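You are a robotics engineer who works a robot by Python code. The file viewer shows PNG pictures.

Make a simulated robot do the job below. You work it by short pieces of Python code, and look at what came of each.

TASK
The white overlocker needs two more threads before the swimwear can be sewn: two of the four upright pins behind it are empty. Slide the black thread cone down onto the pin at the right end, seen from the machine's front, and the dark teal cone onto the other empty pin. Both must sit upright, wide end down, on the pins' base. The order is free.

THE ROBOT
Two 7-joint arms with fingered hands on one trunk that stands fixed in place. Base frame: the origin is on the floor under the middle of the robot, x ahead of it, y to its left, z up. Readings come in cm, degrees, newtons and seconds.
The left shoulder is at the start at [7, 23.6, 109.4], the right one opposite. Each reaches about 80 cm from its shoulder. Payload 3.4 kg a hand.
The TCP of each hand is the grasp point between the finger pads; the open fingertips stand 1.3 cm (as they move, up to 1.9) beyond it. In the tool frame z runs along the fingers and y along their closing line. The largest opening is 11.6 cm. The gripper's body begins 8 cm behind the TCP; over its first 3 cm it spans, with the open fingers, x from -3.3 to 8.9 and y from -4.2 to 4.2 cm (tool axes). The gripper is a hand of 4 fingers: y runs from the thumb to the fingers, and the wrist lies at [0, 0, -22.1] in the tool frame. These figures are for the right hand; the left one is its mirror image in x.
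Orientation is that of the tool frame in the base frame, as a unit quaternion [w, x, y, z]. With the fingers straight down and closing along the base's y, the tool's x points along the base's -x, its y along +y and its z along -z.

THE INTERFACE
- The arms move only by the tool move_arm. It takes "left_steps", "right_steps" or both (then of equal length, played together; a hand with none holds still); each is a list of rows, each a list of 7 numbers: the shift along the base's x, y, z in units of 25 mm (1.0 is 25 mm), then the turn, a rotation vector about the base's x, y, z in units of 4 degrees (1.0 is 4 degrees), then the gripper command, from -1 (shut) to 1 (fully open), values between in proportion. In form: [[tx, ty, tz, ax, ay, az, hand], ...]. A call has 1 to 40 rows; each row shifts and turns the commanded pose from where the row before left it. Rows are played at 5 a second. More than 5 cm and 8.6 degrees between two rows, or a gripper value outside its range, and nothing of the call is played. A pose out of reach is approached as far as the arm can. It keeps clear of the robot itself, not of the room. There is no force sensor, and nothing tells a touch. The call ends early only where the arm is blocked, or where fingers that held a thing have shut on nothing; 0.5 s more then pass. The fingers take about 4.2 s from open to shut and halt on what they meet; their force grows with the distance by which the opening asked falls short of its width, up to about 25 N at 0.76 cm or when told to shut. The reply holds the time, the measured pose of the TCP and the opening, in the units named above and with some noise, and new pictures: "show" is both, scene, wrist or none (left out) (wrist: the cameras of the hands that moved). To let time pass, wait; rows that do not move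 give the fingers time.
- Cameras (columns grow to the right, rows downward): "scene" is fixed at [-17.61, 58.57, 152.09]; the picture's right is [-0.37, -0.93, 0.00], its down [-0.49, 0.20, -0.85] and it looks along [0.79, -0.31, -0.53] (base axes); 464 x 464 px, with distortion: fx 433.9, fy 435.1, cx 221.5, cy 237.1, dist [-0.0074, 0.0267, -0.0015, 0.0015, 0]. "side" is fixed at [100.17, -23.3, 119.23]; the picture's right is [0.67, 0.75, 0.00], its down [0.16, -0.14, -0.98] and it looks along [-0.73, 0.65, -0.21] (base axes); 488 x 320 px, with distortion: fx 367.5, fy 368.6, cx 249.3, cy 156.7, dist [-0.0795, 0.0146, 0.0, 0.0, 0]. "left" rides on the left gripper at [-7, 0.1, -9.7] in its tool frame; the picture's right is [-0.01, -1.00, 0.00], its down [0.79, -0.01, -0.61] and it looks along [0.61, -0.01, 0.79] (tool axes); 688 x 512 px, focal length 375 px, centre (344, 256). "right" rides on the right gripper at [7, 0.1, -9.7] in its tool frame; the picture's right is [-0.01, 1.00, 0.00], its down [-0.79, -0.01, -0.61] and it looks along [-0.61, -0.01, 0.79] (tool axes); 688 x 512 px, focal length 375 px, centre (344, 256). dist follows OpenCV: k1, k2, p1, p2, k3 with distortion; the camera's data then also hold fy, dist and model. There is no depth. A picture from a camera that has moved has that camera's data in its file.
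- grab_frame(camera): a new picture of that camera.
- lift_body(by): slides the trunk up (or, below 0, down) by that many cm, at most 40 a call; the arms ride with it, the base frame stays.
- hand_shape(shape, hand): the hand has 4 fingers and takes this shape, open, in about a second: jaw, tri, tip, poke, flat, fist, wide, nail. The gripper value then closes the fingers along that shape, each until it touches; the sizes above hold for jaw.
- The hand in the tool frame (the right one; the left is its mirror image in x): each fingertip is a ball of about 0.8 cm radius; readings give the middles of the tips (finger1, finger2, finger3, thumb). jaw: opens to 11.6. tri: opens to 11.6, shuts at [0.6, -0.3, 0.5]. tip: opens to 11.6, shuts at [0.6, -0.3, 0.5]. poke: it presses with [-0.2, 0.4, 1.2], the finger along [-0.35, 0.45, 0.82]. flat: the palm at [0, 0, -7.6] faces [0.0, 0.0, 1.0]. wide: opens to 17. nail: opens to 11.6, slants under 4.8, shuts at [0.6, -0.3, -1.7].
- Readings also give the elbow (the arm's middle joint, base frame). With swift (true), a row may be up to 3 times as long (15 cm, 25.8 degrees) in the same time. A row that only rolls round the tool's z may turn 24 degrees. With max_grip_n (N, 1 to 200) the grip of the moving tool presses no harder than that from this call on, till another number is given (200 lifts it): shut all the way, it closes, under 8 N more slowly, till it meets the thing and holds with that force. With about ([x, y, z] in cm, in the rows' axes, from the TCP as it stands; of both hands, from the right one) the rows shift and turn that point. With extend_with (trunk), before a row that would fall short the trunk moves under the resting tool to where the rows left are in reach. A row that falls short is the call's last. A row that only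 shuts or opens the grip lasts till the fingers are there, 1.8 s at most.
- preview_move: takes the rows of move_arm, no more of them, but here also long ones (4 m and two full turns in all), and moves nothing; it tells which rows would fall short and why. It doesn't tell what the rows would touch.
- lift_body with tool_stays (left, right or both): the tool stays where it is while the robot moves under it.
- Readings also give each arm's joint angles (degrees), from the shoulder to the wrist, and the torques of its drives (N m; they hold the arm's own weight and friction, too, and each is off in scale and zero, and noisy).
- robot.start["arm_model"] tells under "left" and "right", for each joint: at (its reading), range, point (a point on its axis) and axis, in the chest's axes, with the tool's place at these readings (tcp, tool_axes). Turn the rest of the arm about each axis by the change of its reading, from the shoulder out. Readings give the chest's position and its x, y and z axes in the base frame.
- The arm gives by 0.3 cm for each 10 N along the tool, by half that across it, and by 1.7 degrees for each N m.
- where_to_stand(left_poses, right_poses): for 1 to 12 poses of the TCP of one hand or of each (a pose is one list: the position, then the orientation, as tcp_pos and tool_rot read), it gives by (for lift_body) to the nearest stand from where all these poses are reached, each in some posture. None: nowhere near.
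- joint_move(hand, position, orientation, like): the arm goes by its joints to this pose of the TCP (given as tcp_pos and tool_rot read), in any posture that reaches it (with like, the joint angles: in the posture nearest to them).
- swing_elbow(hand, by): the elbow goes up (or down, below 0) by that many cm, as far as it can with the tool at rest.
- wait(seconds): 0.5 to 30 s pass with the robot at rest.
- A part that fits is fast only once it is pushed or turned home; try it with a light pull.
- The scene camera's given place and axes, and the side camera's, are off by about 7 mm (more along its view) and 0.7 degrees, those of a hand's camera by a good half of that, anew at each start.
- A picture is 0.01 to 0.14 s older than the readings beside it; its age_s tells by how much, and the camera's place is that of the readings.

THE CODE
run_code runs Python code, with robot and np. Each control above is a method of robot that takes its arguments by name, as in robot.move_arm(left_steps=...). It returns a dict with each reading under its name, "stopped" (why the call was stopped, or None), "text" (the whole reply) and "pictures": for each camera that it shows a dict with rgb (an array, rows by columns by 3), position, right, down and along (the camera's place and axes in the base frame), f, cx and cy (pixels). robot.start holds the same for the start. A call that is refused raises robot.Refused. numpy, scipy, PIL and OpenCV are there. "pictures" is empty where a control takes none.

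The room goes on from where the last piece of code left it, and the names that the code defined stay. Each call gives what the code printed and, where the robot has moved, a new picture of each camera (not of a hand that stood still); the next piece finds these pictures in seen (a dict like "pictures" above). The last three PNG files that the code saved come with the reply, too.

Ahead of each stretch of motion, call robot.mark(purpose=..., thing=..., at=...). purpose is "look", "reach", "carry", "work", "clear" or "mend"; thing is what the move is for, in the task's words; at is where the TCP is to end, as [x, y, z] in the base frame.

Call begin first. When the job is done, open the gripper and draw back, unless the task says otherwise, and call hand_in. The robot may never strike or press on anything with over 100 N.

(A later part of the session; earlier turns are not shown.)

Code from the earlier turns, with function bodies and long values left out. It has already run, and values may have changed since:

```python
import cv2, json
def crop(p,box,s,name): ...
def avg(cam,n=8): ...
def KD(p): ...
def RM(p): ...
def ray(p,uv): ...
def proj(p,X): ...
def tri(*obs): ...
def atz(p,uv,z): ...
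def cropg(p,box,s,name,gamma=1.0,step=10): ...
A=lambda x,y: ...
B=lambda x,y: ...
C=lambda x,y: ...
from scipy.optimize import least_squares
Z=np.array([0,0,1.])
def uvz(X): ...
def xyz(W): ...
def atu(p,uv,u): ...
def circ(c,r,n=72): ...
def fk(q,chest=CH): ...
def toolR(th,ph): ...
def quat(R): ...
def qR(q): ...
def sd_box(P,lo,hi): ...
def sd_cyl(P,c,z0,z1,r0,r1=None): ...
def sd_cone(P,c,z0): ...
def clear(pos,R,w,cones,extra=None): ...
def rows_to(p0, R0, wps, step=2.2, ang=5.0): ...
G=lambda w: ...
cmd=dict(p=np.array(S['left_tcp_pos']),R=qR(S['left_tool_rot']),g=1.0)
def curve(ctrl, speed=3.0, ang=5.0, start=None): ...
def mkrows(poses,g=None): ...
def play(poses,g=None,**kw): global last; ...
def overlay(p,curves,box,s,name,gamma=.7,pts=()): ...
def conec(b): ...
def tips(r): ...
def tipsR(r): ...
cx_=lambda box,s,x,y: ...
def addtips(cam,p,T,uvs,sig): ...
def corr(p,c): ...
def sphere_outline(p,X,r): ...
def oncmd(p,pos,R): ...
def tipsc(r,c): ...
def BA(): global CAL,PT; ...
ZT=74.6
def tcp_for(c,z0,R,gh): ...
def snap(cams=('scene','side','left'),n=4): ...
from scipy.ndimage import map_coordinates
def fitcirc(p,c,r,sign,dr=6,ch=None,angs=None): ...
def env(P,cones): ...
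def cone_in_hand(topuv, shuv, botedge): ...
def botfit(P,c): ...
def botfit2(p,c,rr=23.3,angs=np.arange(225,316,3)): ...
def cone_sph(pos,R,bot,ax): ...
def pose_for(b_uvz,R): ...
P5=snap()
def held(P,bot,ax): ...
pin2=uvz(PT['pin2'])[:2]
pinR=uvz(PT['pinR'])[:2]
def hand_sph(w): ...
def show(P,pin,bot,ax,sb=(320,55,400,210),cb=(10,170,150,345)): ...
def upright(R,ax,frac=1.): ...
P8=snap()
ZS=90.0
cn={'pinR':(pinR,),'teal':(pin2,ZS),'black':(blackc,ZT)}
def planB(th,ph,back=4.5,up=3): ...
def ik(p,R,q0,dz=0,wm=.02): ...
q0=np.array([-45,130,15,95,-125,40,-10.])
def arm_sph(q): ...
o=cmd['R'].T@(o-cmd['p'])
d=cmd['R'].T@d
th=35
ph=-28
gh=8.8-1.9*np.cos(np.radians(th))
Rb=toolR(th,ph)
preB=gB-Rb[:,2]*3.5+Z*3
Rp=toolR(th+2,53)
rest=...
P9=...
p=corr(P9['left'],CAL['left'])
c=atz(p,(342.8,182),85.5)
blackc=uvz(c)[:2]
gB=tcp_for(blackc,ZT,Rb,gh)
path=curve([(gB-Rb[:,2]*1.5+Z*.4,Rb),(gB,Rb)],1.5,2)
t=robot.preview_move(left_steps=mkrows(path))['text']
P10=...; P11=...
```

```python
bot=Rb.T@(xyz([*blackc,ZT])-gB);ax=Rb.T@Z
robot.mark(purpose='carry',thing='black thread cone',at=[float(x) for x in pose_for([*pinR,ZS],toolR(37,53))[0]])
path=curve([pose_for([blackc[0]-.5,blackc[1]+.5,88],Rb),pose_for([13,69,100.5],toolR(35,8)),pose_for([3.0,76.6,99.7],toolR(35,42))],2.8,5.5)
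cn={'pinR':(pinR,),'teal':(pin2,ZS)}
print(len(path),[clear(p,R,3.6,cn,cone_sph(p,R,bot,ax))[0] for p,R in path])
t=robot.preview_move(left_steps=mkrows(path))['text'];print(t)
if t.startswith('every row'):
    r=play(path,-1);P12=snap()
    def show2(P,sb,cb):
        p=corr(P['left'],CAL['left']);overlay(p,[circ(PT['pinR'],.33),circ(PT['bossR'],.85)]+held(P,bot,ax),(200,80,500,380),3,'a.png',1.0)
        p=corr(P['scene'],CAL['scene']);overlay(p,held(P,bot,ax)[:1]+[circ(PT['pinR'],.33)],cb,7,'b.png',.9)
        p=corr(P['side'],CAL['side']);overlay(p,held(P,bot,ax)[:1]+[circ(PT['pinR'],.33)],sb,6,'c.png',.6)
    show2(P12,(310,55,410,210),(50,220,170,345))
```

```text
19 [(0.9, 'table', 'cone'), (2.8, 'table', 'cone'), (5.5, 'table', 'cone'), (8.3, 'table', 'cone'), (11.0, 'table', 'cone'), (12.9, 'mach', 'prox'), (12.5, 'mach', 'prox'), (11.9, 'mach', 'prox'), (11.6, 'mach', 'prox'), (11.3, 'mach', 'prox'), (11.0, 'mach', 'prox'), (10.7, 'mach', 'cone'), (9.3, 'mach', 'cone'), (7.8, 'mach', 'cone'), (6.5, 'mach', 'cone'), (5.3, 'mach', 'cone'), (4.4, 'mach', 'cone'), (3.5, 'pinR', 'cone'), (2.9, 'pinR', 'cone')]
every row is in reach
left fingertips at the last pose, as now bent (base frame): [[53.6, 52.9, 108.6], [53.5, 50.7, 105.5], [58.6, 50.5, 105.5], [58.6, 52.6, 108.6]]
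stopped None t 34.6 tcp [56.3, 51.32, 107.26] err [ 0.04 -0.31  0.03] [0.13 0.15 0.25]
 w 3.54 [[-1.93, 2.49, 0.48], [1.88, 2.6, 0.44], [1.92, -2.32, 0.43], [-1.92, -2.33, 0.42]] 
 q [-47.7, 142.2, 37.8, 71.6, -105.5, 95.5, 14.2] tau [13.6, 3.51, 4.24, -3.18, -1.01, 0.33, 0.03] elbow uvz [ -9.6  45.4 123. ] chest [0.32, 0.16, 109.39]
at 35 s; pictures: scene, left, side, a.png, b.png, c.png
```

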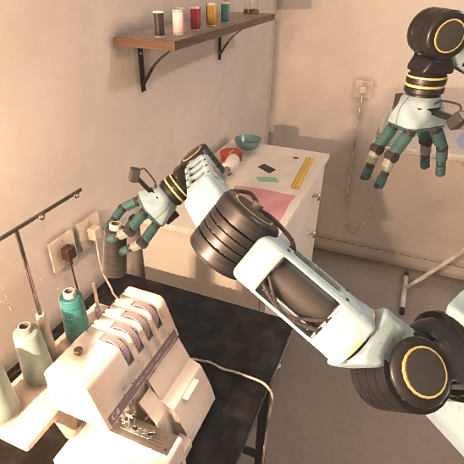

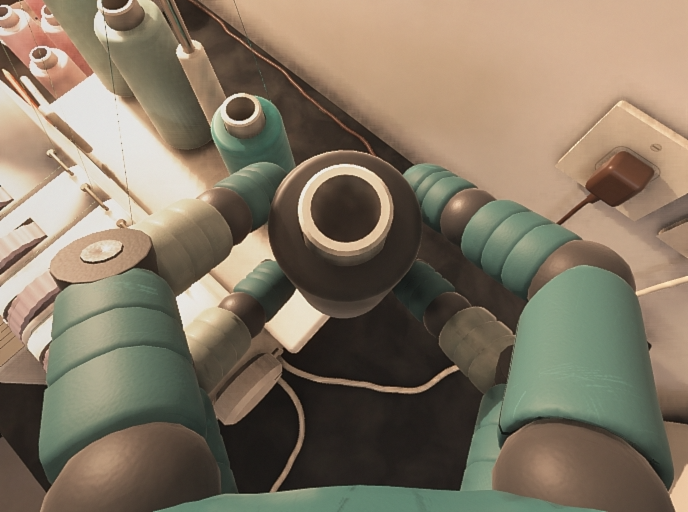

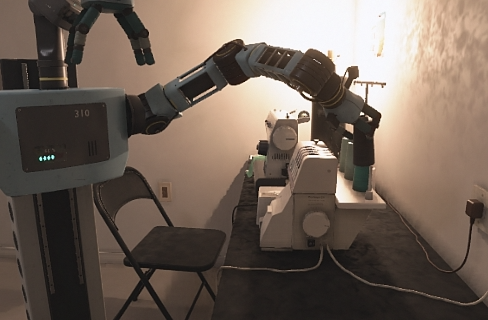

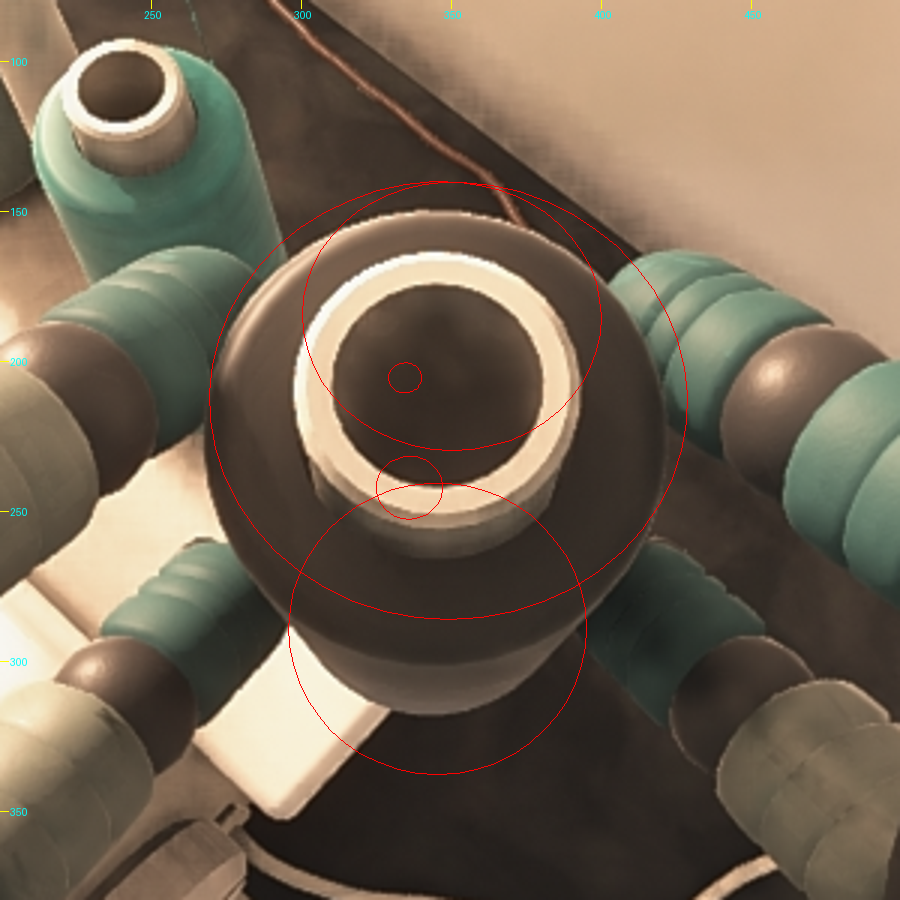

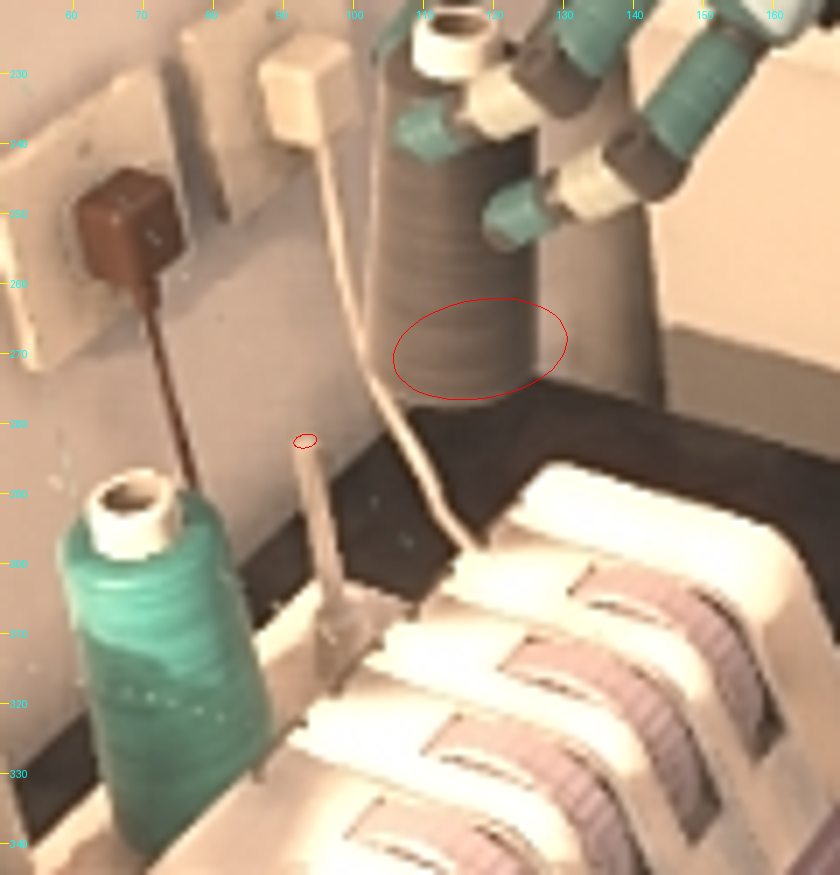

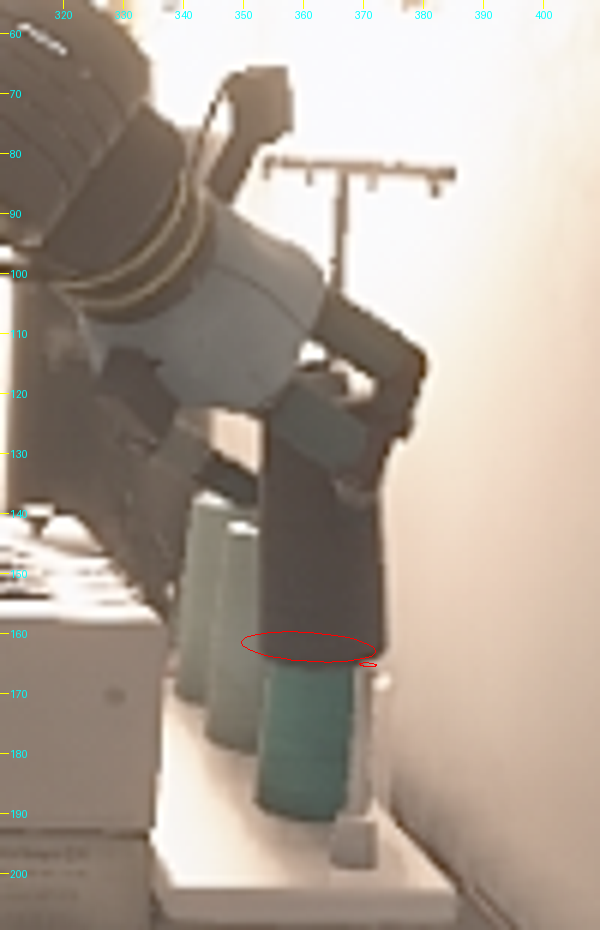

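```python
def edgepts(p,c,r,sign,dr,angs):
    g=cv2.GaussianBlur(p['rgb'].astype(float).mean(2),(0,0),.6);rs=np.arange(r-dr,r+dr,.25);pts=[]
    for a in np.radians(angs):
        v=np.gradient(map_coordinates(g,[c[1]+rs*np.sin(a),c[0]+rs*np.cos(a)],order=3));i=(np.abs(v) if sign==0 else sign*v).argmax();pts.append([c[0]+rs[i]*np.cos(a),c[1]+rs[i]*np.sin(a)])
    return np.array(pts)
LT=corr(oncmd(P10['left'],np.zeros(3),np.eye(3)),CAL['left'])  # hand camera in the tool frame
def planedist(pts,c,a):
    o=LT['position'];D=np.array([ray(LT,q)[1] for q in pts]);X=o+D*(((c-o)@a)/(D@a))[:,None];return np.linalg.norm(X-c,axis=1)
def feats(P,ct,cb): return edgepts(P['left'],ct,33.5,1,6,np.arange(0,360,6)),edgepts(P['left'],cb,48,0,5,np.arange(35,146,3))
ft,fb=feats(P10,(352.5,183),(345,287.5));a0=Rb.T@Z;b0=Rb.T@(xyz([*blackc,ZT])-gB)-a0*.2;e1=np.cross(a0,[0,1,0]);e2=np.array([0,1.,0])
s=least_squares(lambda x:np.r_[planedist(ft,b0+e1*x[0]+e2*x[1]+a0*11.1,a0)-x[2],planedist(fb,b0+e1*x[0]+e2*x[1],a0)-x[3]],[0,0,.8,2.45],loss='cauchy',f_scale=.03);print(s.x.round(3),np.abs(s.fun).mean());RI,RB=s.x[2:]
def fitcone(P,ct,cb):
    ft,fb=feats(P,ct,cb)
    def un(x): a=a0+e1*x[3]+e2*x[4];return x[:3],a/np.linalg.norm(a)
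    def res(x): b,a=un(x);return np.r_[planedist(ft,b+a*11.1,a)-RI,planedist(fb,b,a)-RB]
    s=least_squares(res,[*b0,0,0],loss='soft_l1',f_scale=.03);b,a=un(s.x);print('fit',np.abs(s.fun).mean().round(3),(b+a*.2).round(2),a.round(3),'slant',np.degrees(np.arctan2(-a[2],-a[0])).round(1));return b+a*.2,a
fitcone(P10,(352.5,183),(345,287.5));fitcone(P11,(347,188),(345,286.5))
bot,ax=fitcone(P12,(345,207.5),(342.5,269.5))
show2(P12,(310,55,410,210),(50,220,170,345))
p=corr(P12['left'],CAL['left']);print('teal top now',uvz(atz(p,(240,108),101)),'before',uvz(atz(corr(P8['left'],CAL['left']),(344,114.5),101)))
for z,th_,ph in[(99,36,42),(97,36.5,42),(95.5,37.5,43),(94,39.5,45),(92.7,42,48),(91.5,43.5,51),(90,43.5,53),(90,48,53)]:
    p,R=pose_for([*pinR,z],toolR(th_,ph));print(z,th_,ph,clear(p,R,3.6 if z>90 else 5,{'teal':(pin2,ZS)})[:3],round(ik(p,R,q0)[1]))
```

```text
[-0.074 -0.047  0.829  2.509] 0.011242739589526015
fit 0.004 [ 5.89 -0.    4.71] [-0.819 -0.005 -0.573] slant 35.0
fit 0.004 [5.82 0.11 4.7 ] [-0.809 -0.002 -0.588] slant 36.0
fit 0.004 [5.37 0.1  5.43] [-0.733  0.    -0.681] slant 42.9
teal top now [ -8.06284034  80.01678659 101.        ] before [ -8.1068669   80.04566013 101.        ]
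99 36 42 [(2.7, 'bar', 'cam'), (6.0, 'mach', 'dist'), (6.1, 'teal', 'dist')] 11
97 36.5 42 [(2.5, 'bar', 'cam'), (4.4, 'mach', 'dist'), (4.9, 'teal', 'dist')] 11
95.5 37.5 43 [(2.4, 'bar', 'cam'), (3.3, 'mach', 'dist'), (4.1, 'teal', 'dist')] 11
94 39.5 45 [(2.0, 'bar', 'cam'), (2.4, 'mach', 'prox'), (3.1, 'teal', 'dist')] 10
92.7 42 48 [(1.7, 'mach', 'prox'), (2.0, 'bar', 'cam'), (2.0, 'teal', 'dist')] 8
91.5 43.5 51 [(1.4, 'mach', 'prox'), (1.4, 'teal', 'dist'), (2.8, 'bar', 'cam')] 6
90 43.5 53 [(1.1, 'mach', 'prox'), (1.2, 'teal', 'dist'), (4.2, 'bar', 'cam')] 4
90 48 53 [(0.5, 'teal', 'dist'), (1.3, 'mach', 'prox'), (4.0, 'bar', 'cam')] 5
at 35 s; pictures: a.png, b.png, c.png
```

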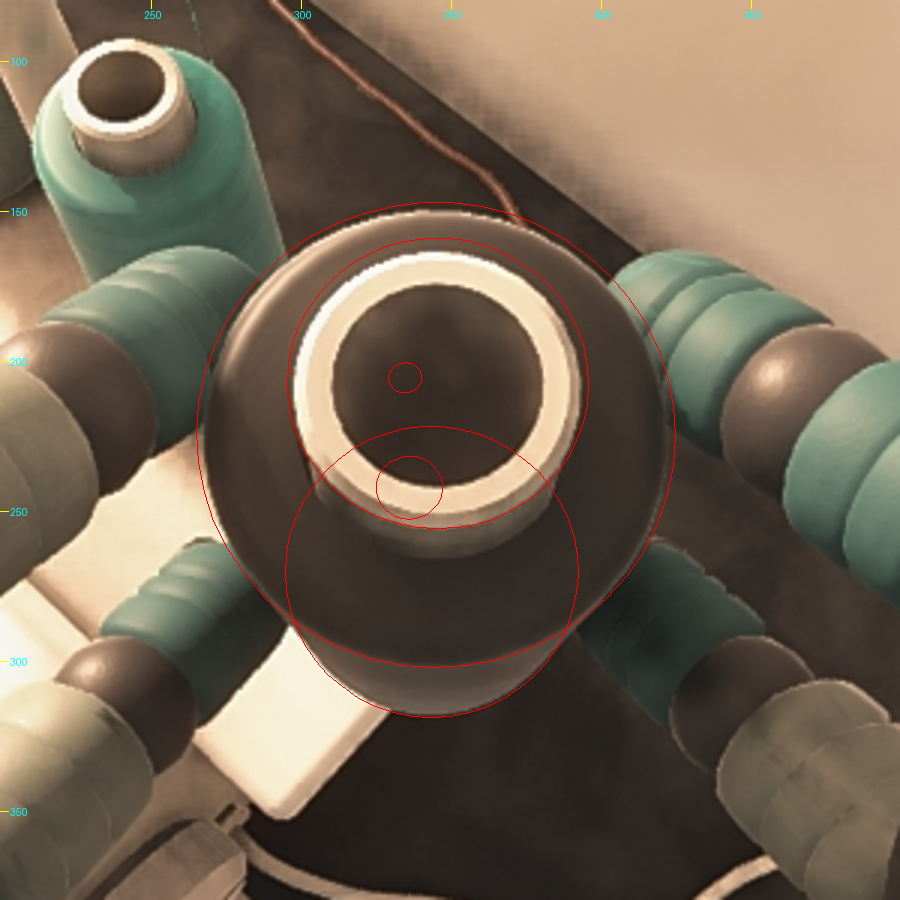

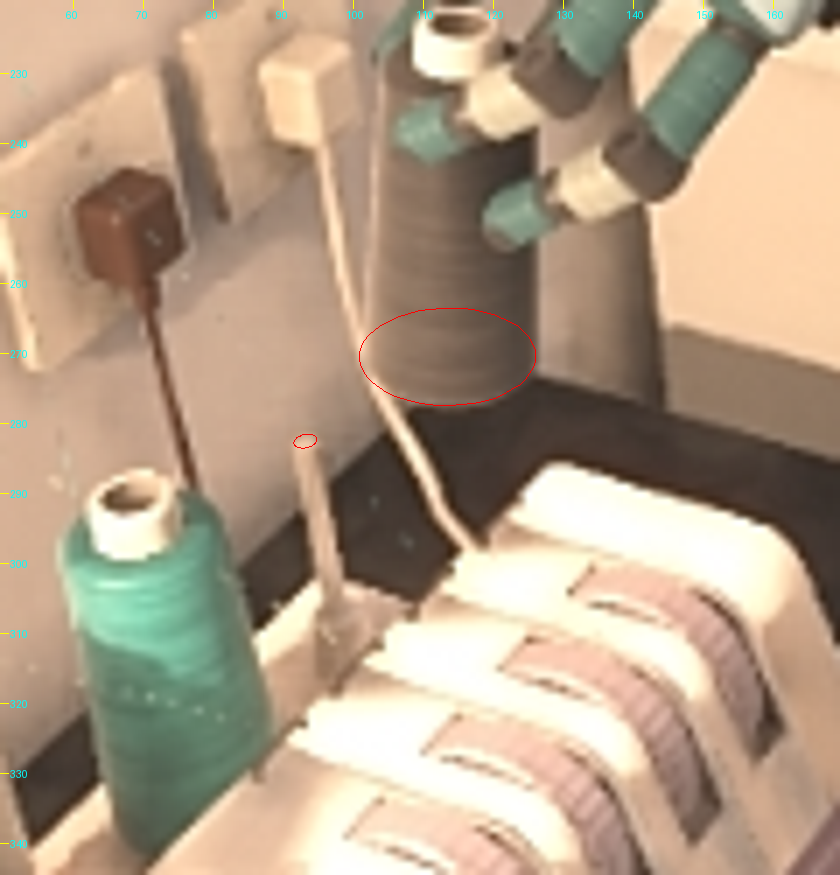

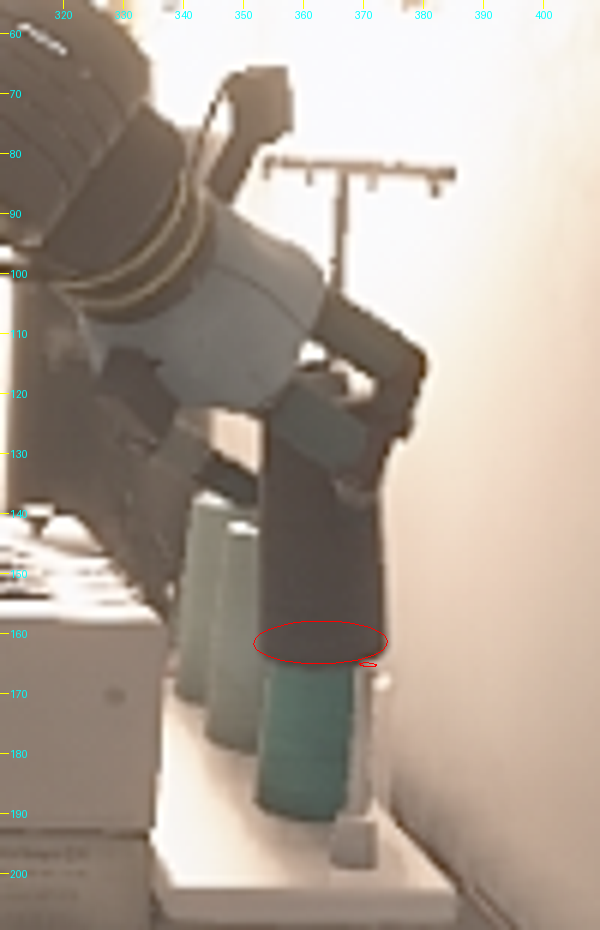

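```python
path=curve([pose_for([*pinR,99.0],toolR(37.5,44))],1.4,3)
print(min(clear(p,R,3.6,{'teal':(pin2,ZS)},cone_sph(p,R,bot,ax))[0] for p,R in path))
r=play(path,-1);P13=snap()
bot,ax=fitcone(P13,(345,208.5),(342.5,268.5))
show2(P13,(310,55,410,210),(40,200,160,345))
```

```text
(2.2, 'bar', 'cam')
stopped None t 36.7 tcp [55.91, 56.23, 106.66] err [-0.1  -0.2   0.09] [0.41 0.06 0.13]
 w 3.54 [[-1.93, 2.49, 0.48], [1.88, 2.6, 0.44], [1.92, -2.32, 0.43], [-1.92, -2.33, 0.42]] 
 q [-49.4, 138.8, 37.6, 65.2, -106.2, 92.0, 9.1] tau [13.38, 4.7, 4.42, -3.3, -0.93, 0.2, 0.0] elbow uvz [-10.6  46.1 121.6] chest [0.25, 0.19, 109.25]
fit 0.004 [5.36 0.12 5.44] [-0.732 -0.001 -0.681] slant 42.9
at 37 s; pictures: scene, left, side, a.png, b.png, c.png
```

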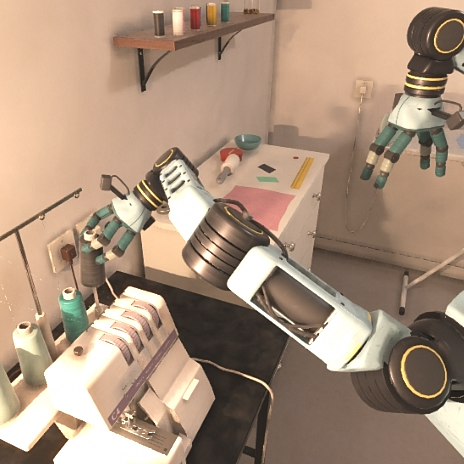

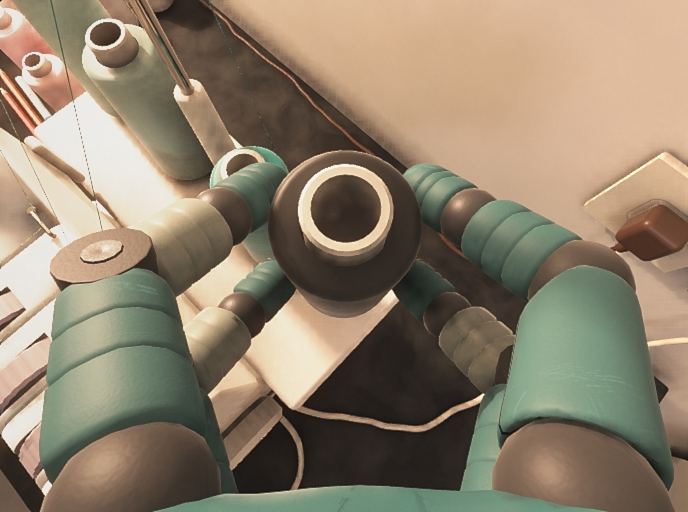

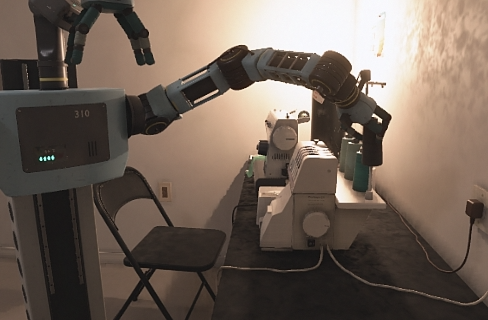

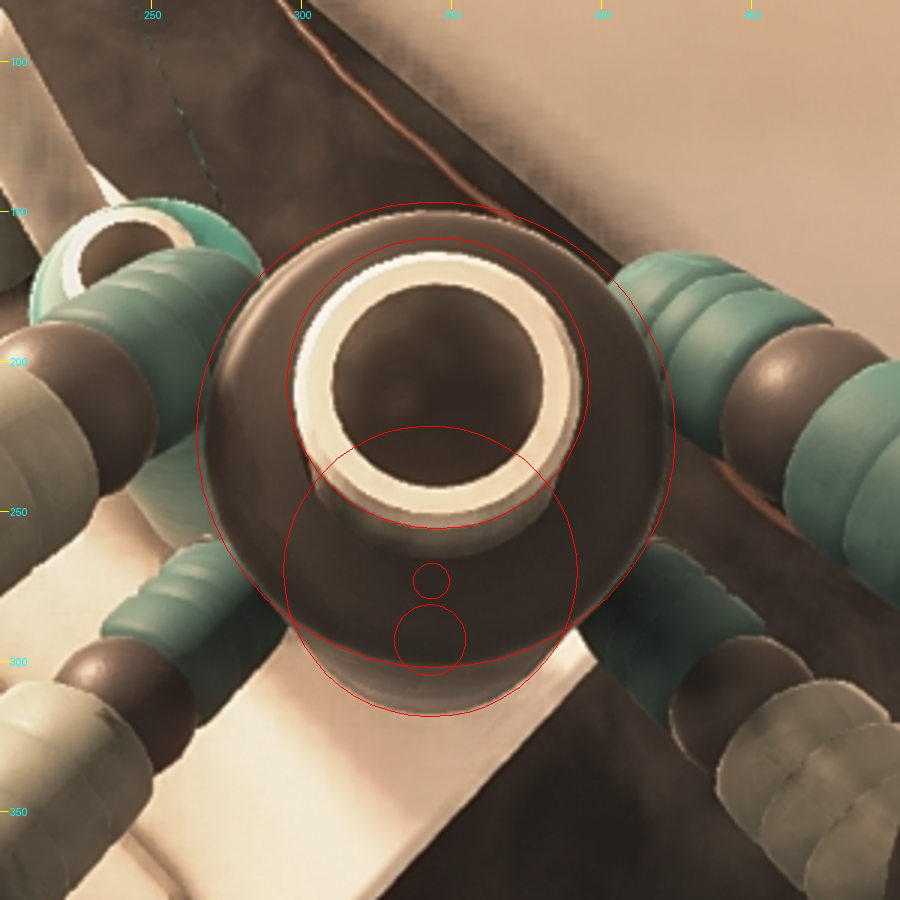

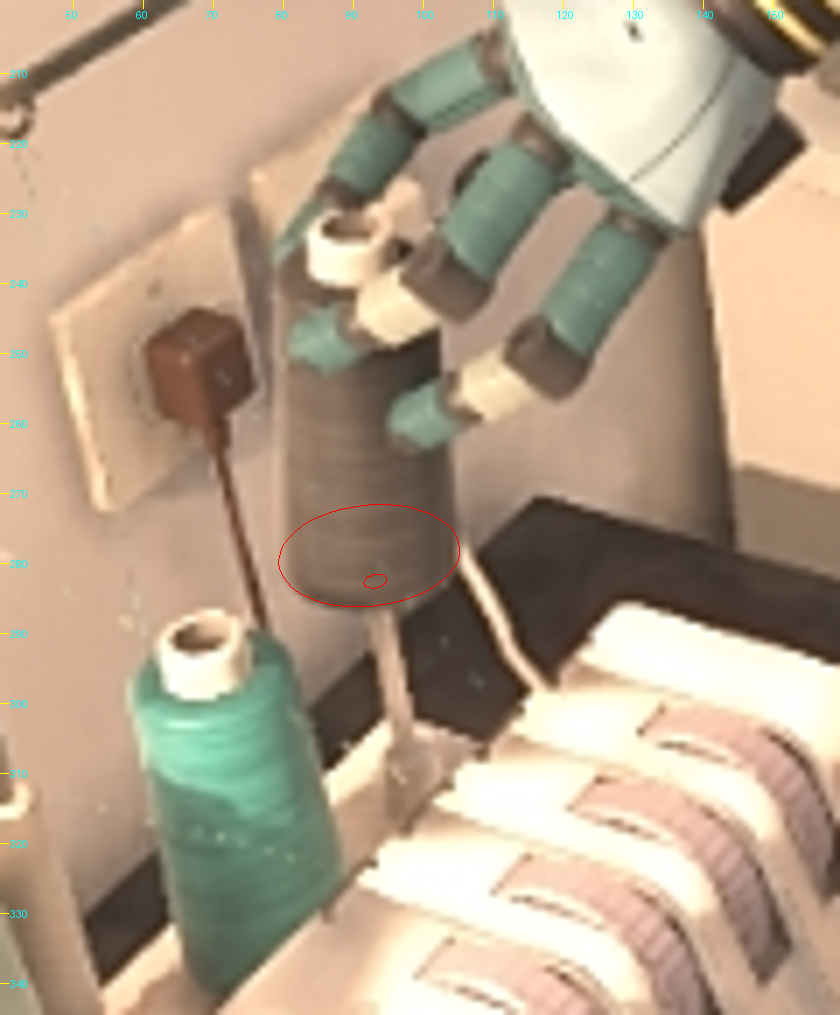

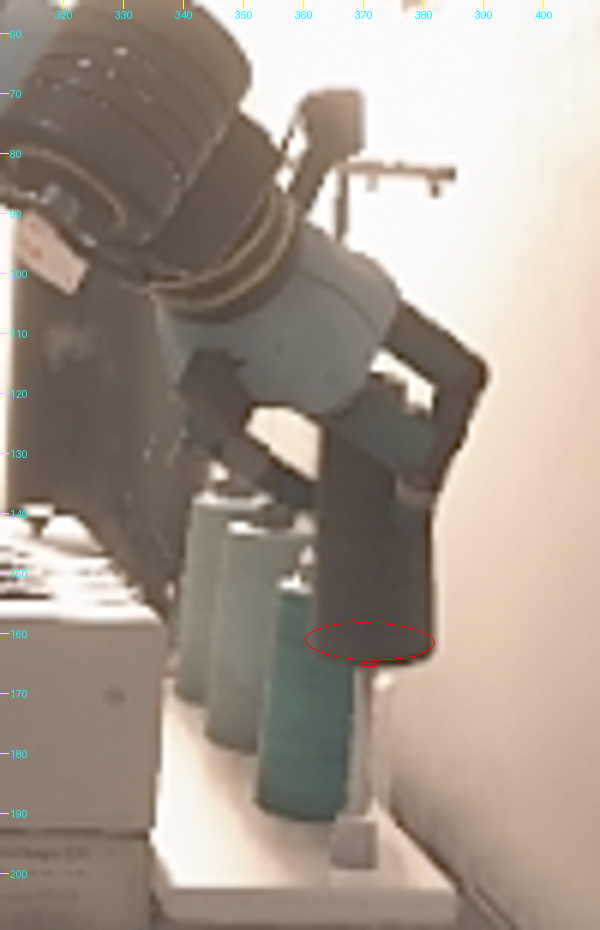

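```python
Rf=upright(toolR(43,53),ax);dR=toolR(43,53).T@Rf
W=[(98.5,37.5,44),(97.6,37.6,44),(96.5,38,44.3),(95.4,38.9,45),(94.3,40.2,46.3),(93.3,41.7,48),(92.4,42.8,50),(91.6,43,51.7),(90.9,43,52.7),(90.4,43,53),(90.05,43,53),(89.85,43,53)]
path=[pose_for([*pinR,z],toolR(a,b)@dR) for z,a,b in W]
print([clear(p,R,3.6,{'teal':(pin2,ZS)})[0] for p,R in path])
t=robot.preview_move(left_steps=mkrows(path))['text'];print(t)
if t.startswith('every row'):
    r=play(path,-1);P14=snap();fitcone(P14,(345,208),(342.5,269))
    show2(P14,(310,80,410,215),(40,220,170,360))
```

```text
[(2.2, 'bar', 'cam'), (2.1, 'bar', 'cam'), (2.0, 'bar', 'cam'), (1.9, 'bar', 'cam'), (1.6, 'bar', 'cam'), (1.6, 'bar', 'cam'), (1.7, 'mach', 'prox'), (1.5, 'mach', 'prox'), (1.3, 'mach', 'prox'), (1.3, 'mach', 'prox'), (1.3, 'mach', 'prox'), (1.3, 'mach', 'prox')]
every row is in reach
left fingertips at the last pose, as now bent (base frame): [[53.3, 58.1, 98.6], [53.6, 55.5, 95.8], [58.5, 56.2, 95.8], [58.1, 58.8, 98.6]]
stopped None t 39.7 tcp [55.95, 56.7, 97.74] err [-0.13 -0.46  0.26] [-0.11  0.06  0.13]
 w 3.46 [[-1.93, 2.49, 0.48], [1.88, 2.6, 0.44], [1.92, -2.32, 0.43], [-1.92, -2.33, 0.42]] 
 q [-62.1, 141.2, 38.0, 55.0, -98.7, 88.7, 16.0] tau [10.91, 2.34, 3.4, -1.77, 0.66, 0.02, -0.03] elbow uvz [ -8.4  47.5 117.8] chest [0.15, 0.16, 109.17]
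fit 0.034 [5.31 0.05 5.46] [-0.73   0.003 -0.683] slant 43.1
at 40 s; pictures: scene, left, side, a.png, b.png, c.png
```

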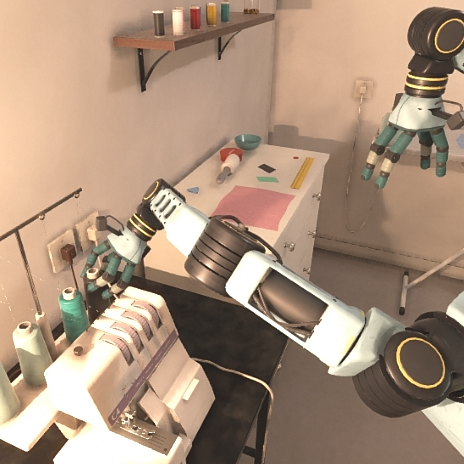

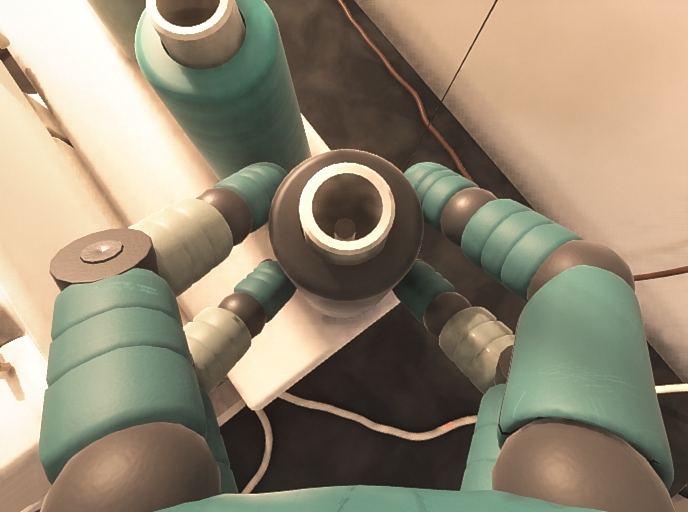

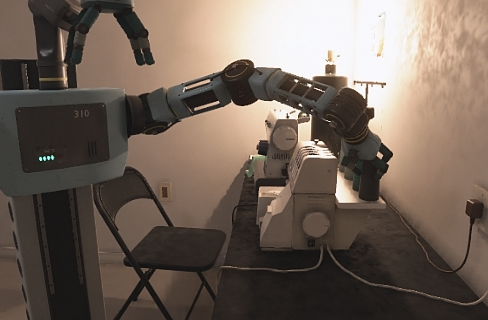

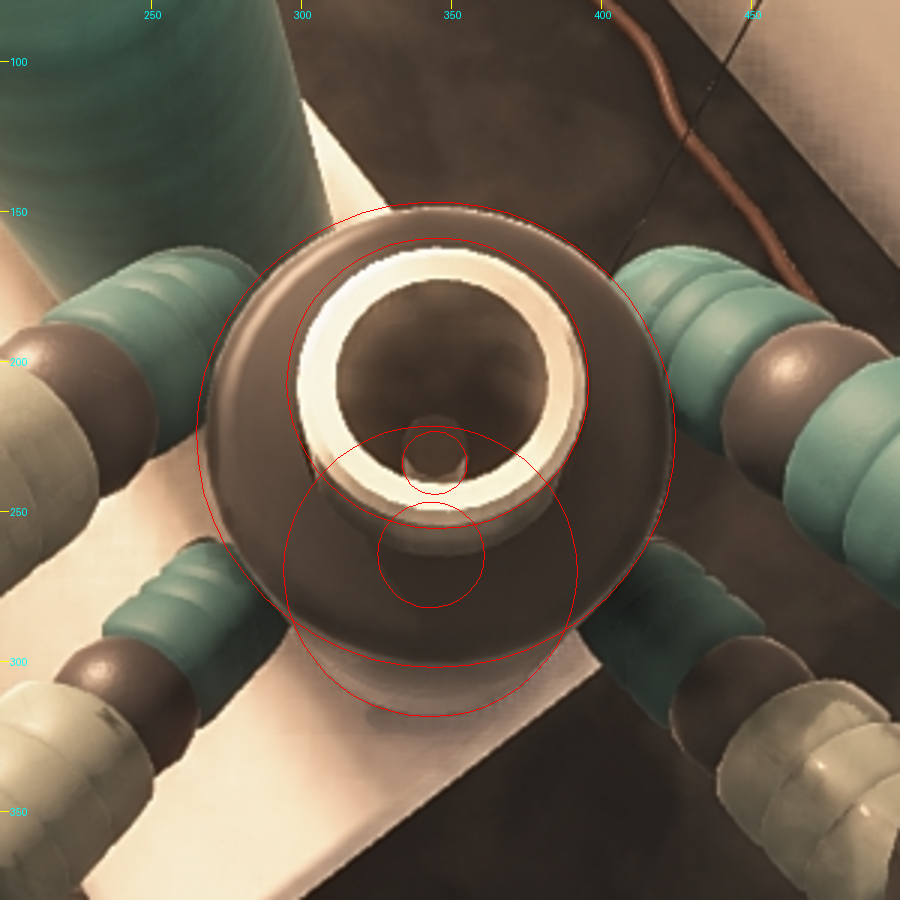

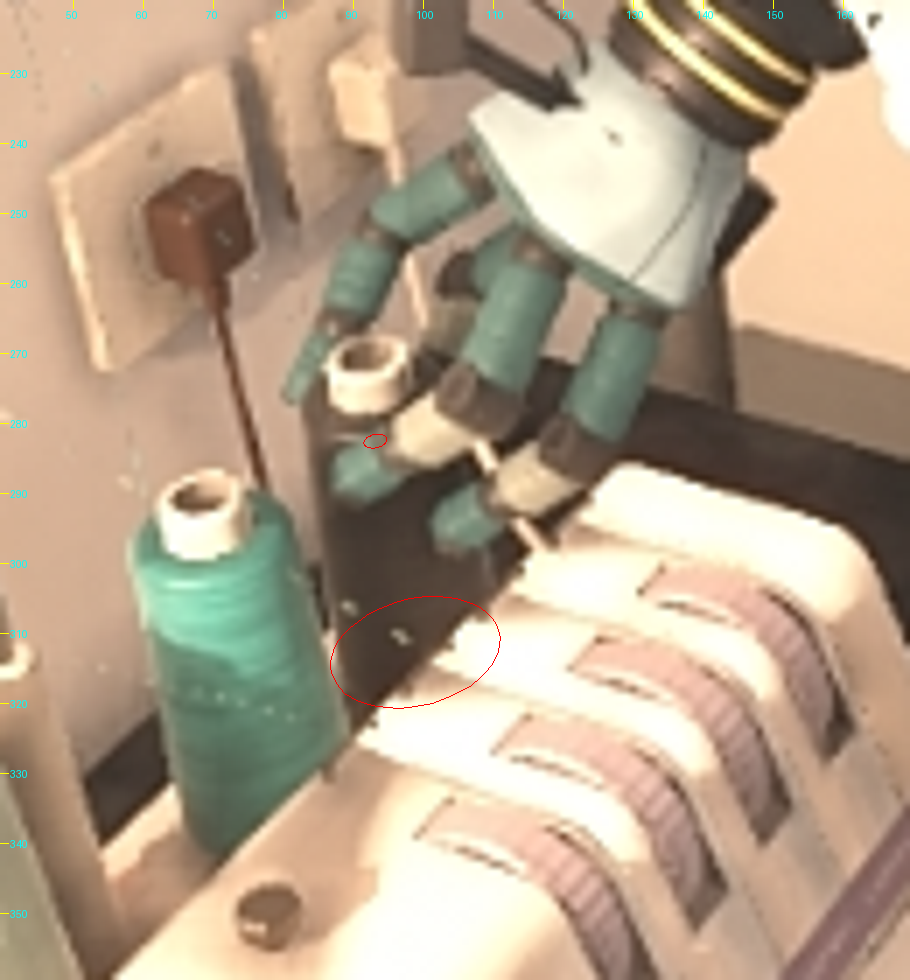

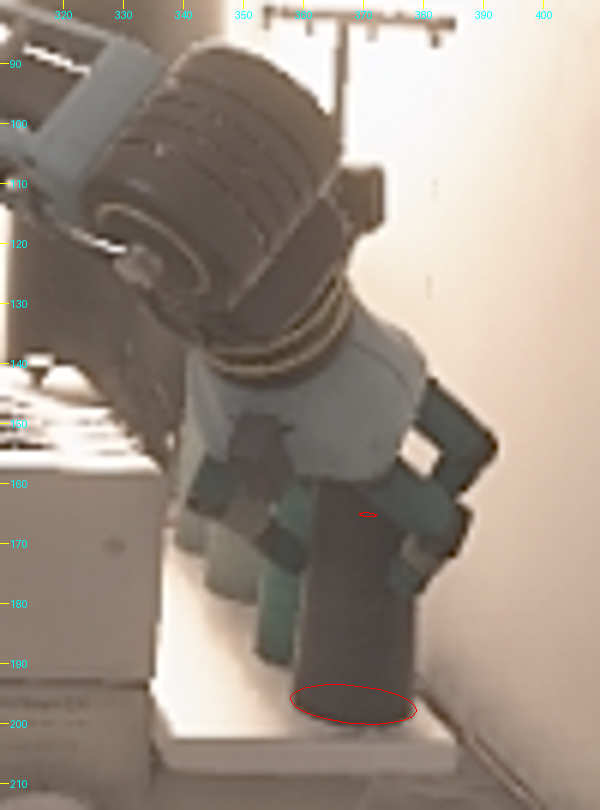

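```python
R14=cmd['R'];p14=cmd['p'];out=xyz([7,67,111])
path=curve([(p14-R14[:,2]*7+Z*1.5,toolR(43,51)@dR),(out,toolR(47,22))],2.4,4)
cn={'teal':(pin2,ZS),'black':(pinR,ZS)}
print([clear(p,R,5.1,cn)[:2] for p,R in path])
path=[(p14,R14)]+path;gs=np.r_[[G(5.1)]*7,[G(8)]*(len(path)-7)]
t=robot.preview_move(left_steps=mkrows(path,gs))['text'];print(len(path),t,[clear(p,R,8,cn)[0] for p,R in path[6:]])
if t.startswith('every row'):
    robot.mark(purpose='clear',thing='black thread cone',at=[float(x) for x in out])
    r=play(path,gs);P15=snap()
    cs=conec(xyz([*pin2,ZS]))+conec(xyz([*pinR,ZS]))
    overlay(corr(P15['side'],CAL['side']),[],(320,115,400,215),9,'c.png',.6)
    overlay(corr(P15['scene'],CAL['scene']),cs,(0,220,150,400),5,'b.png',1)
```

```text
[[(0.4, 'black', 'dist'), (1.1, 'mach', 'prox')], [(0.4, 'black', 'dist'), (1.4, 'mach', 'dist')], [(1.7, 'black', 'dist'), (1.9, 'mach', 'dist')], [(2.2, 'mach', 'dist'), (3.3, 'black', 'dist')], [(2.9, 'mach', 'dist'), (5.2, 'black', 'dist')], [(4.3, 'mach', 'dist'), (7.3, 'black', 'dist')], [(5.6, 'mach', 'dist'), (9.3, 'black', 'dist')], [(6.9, 'mach', 'dist'), (10.6, 'bar', 'dist')], [(8.0, 'mach', 'dist'), (11.3, 'bar', 'dist')], [(9.0, 'mach', 'dist'), (12.2, 'bar', 'dist')], [(9.7, 'mach', 'dist'), (12.9, 'bar', 'dist')], [(10.0, 'mach', 'dist'), (13.3, 'bar', 'dist')]]
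13 every row is in reach
left fingertips at the last pose, as now bent (base frame): [[50.6, 44.6, 112.0], [49.4, 42.1, 109.4], [54.0, 40.2, 109.4], [55.0, 42.8, 112.0]] [(3.6, 'mach', 'dist'), (5.0, 'mach', 'dist'), (6.2, 'mach', 'dist'), (7.3, 'mach', 'dist'), (8.4, 'mach', 'dist'), (9.1, 'mach', 'dist'), (9.4, 'mach', 'dist')]
stopped None t 43.4 tcp [52.19, 42.09, 111.15] err [-0.14 -0.34  0.15] [ 0.11  0.08 -0.19]
 w 8.1 [[-1.83, 4.83, 0.46], [1.92, 4.75, 0.57], [1.93, -4.71, 0.49], [-1.87, -4.63, 0.51]] 
 q [-32.9, 131.6, 46.5, 95.1, -98.6, 98.2, 6.0] tau [10.46, 4.07, 5.44, -2.69, -0.58, 0.08, -0.03] elbow uvz [-16.5  43.5 125. ] chest [0.17, 0.16, 109.43]
at 43 s; pictures: scene, left, side, c.png, b.png
```

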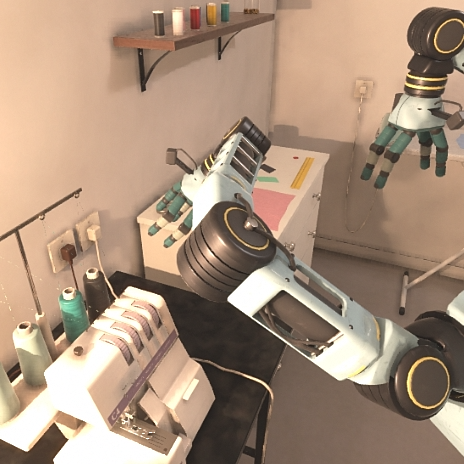

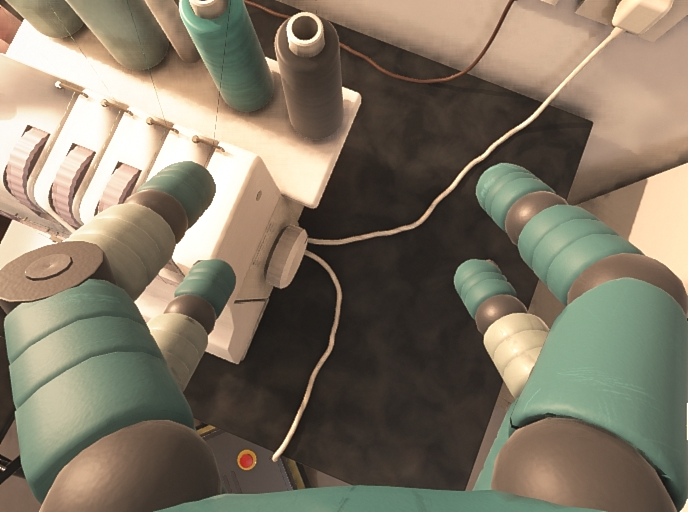

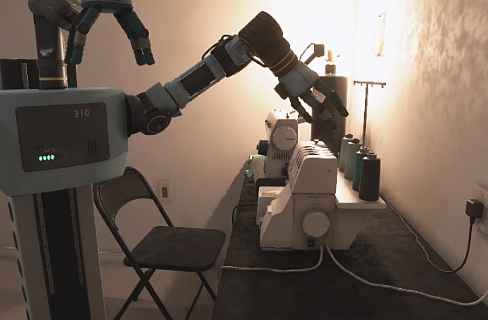

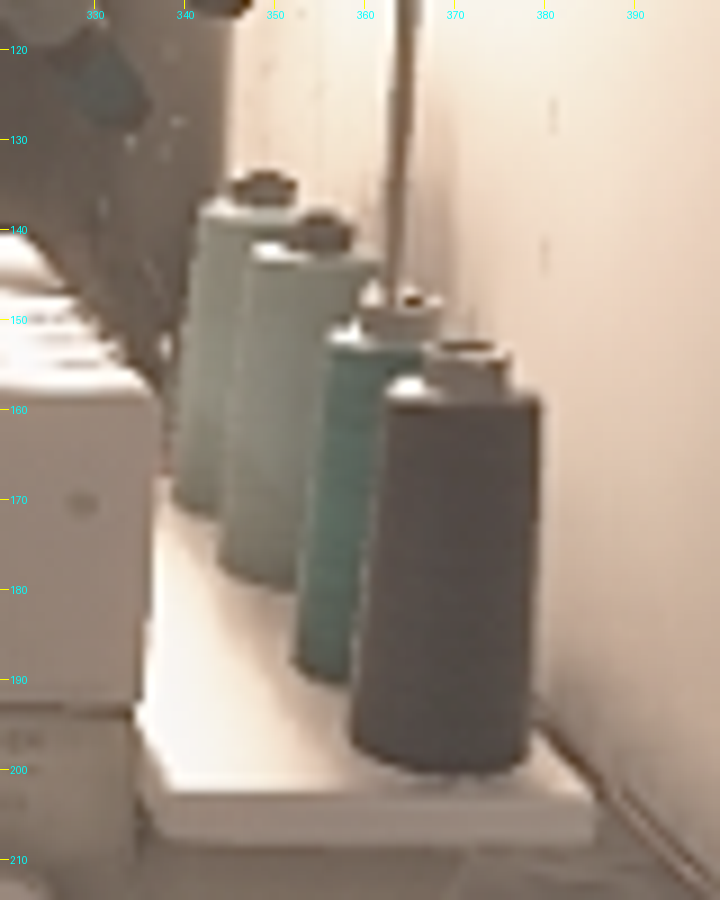

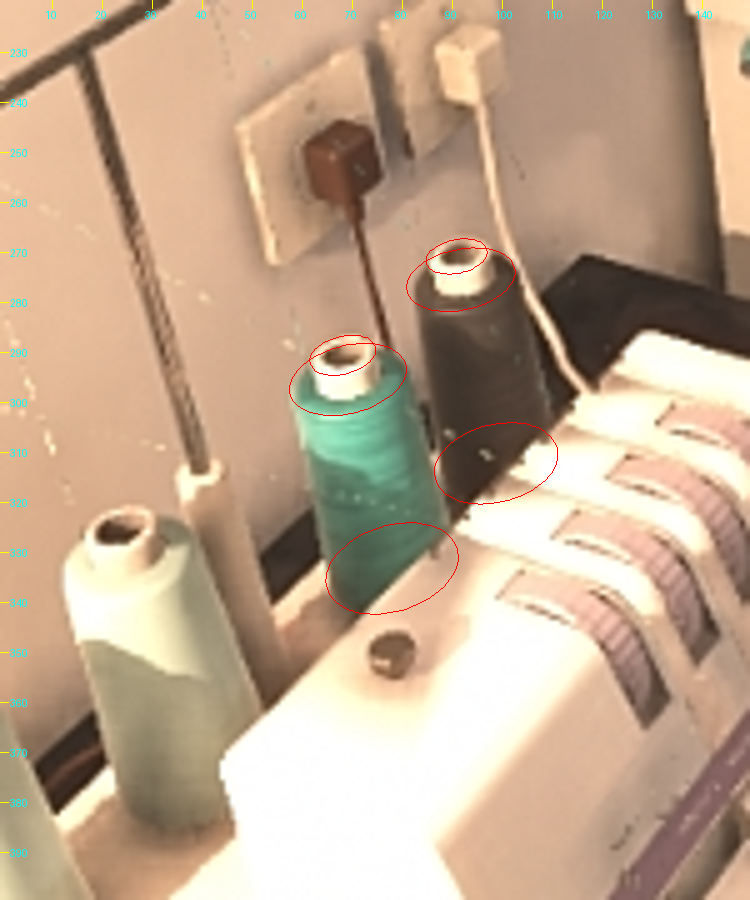

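Request:
hand_in()

```text
Handed in.
```

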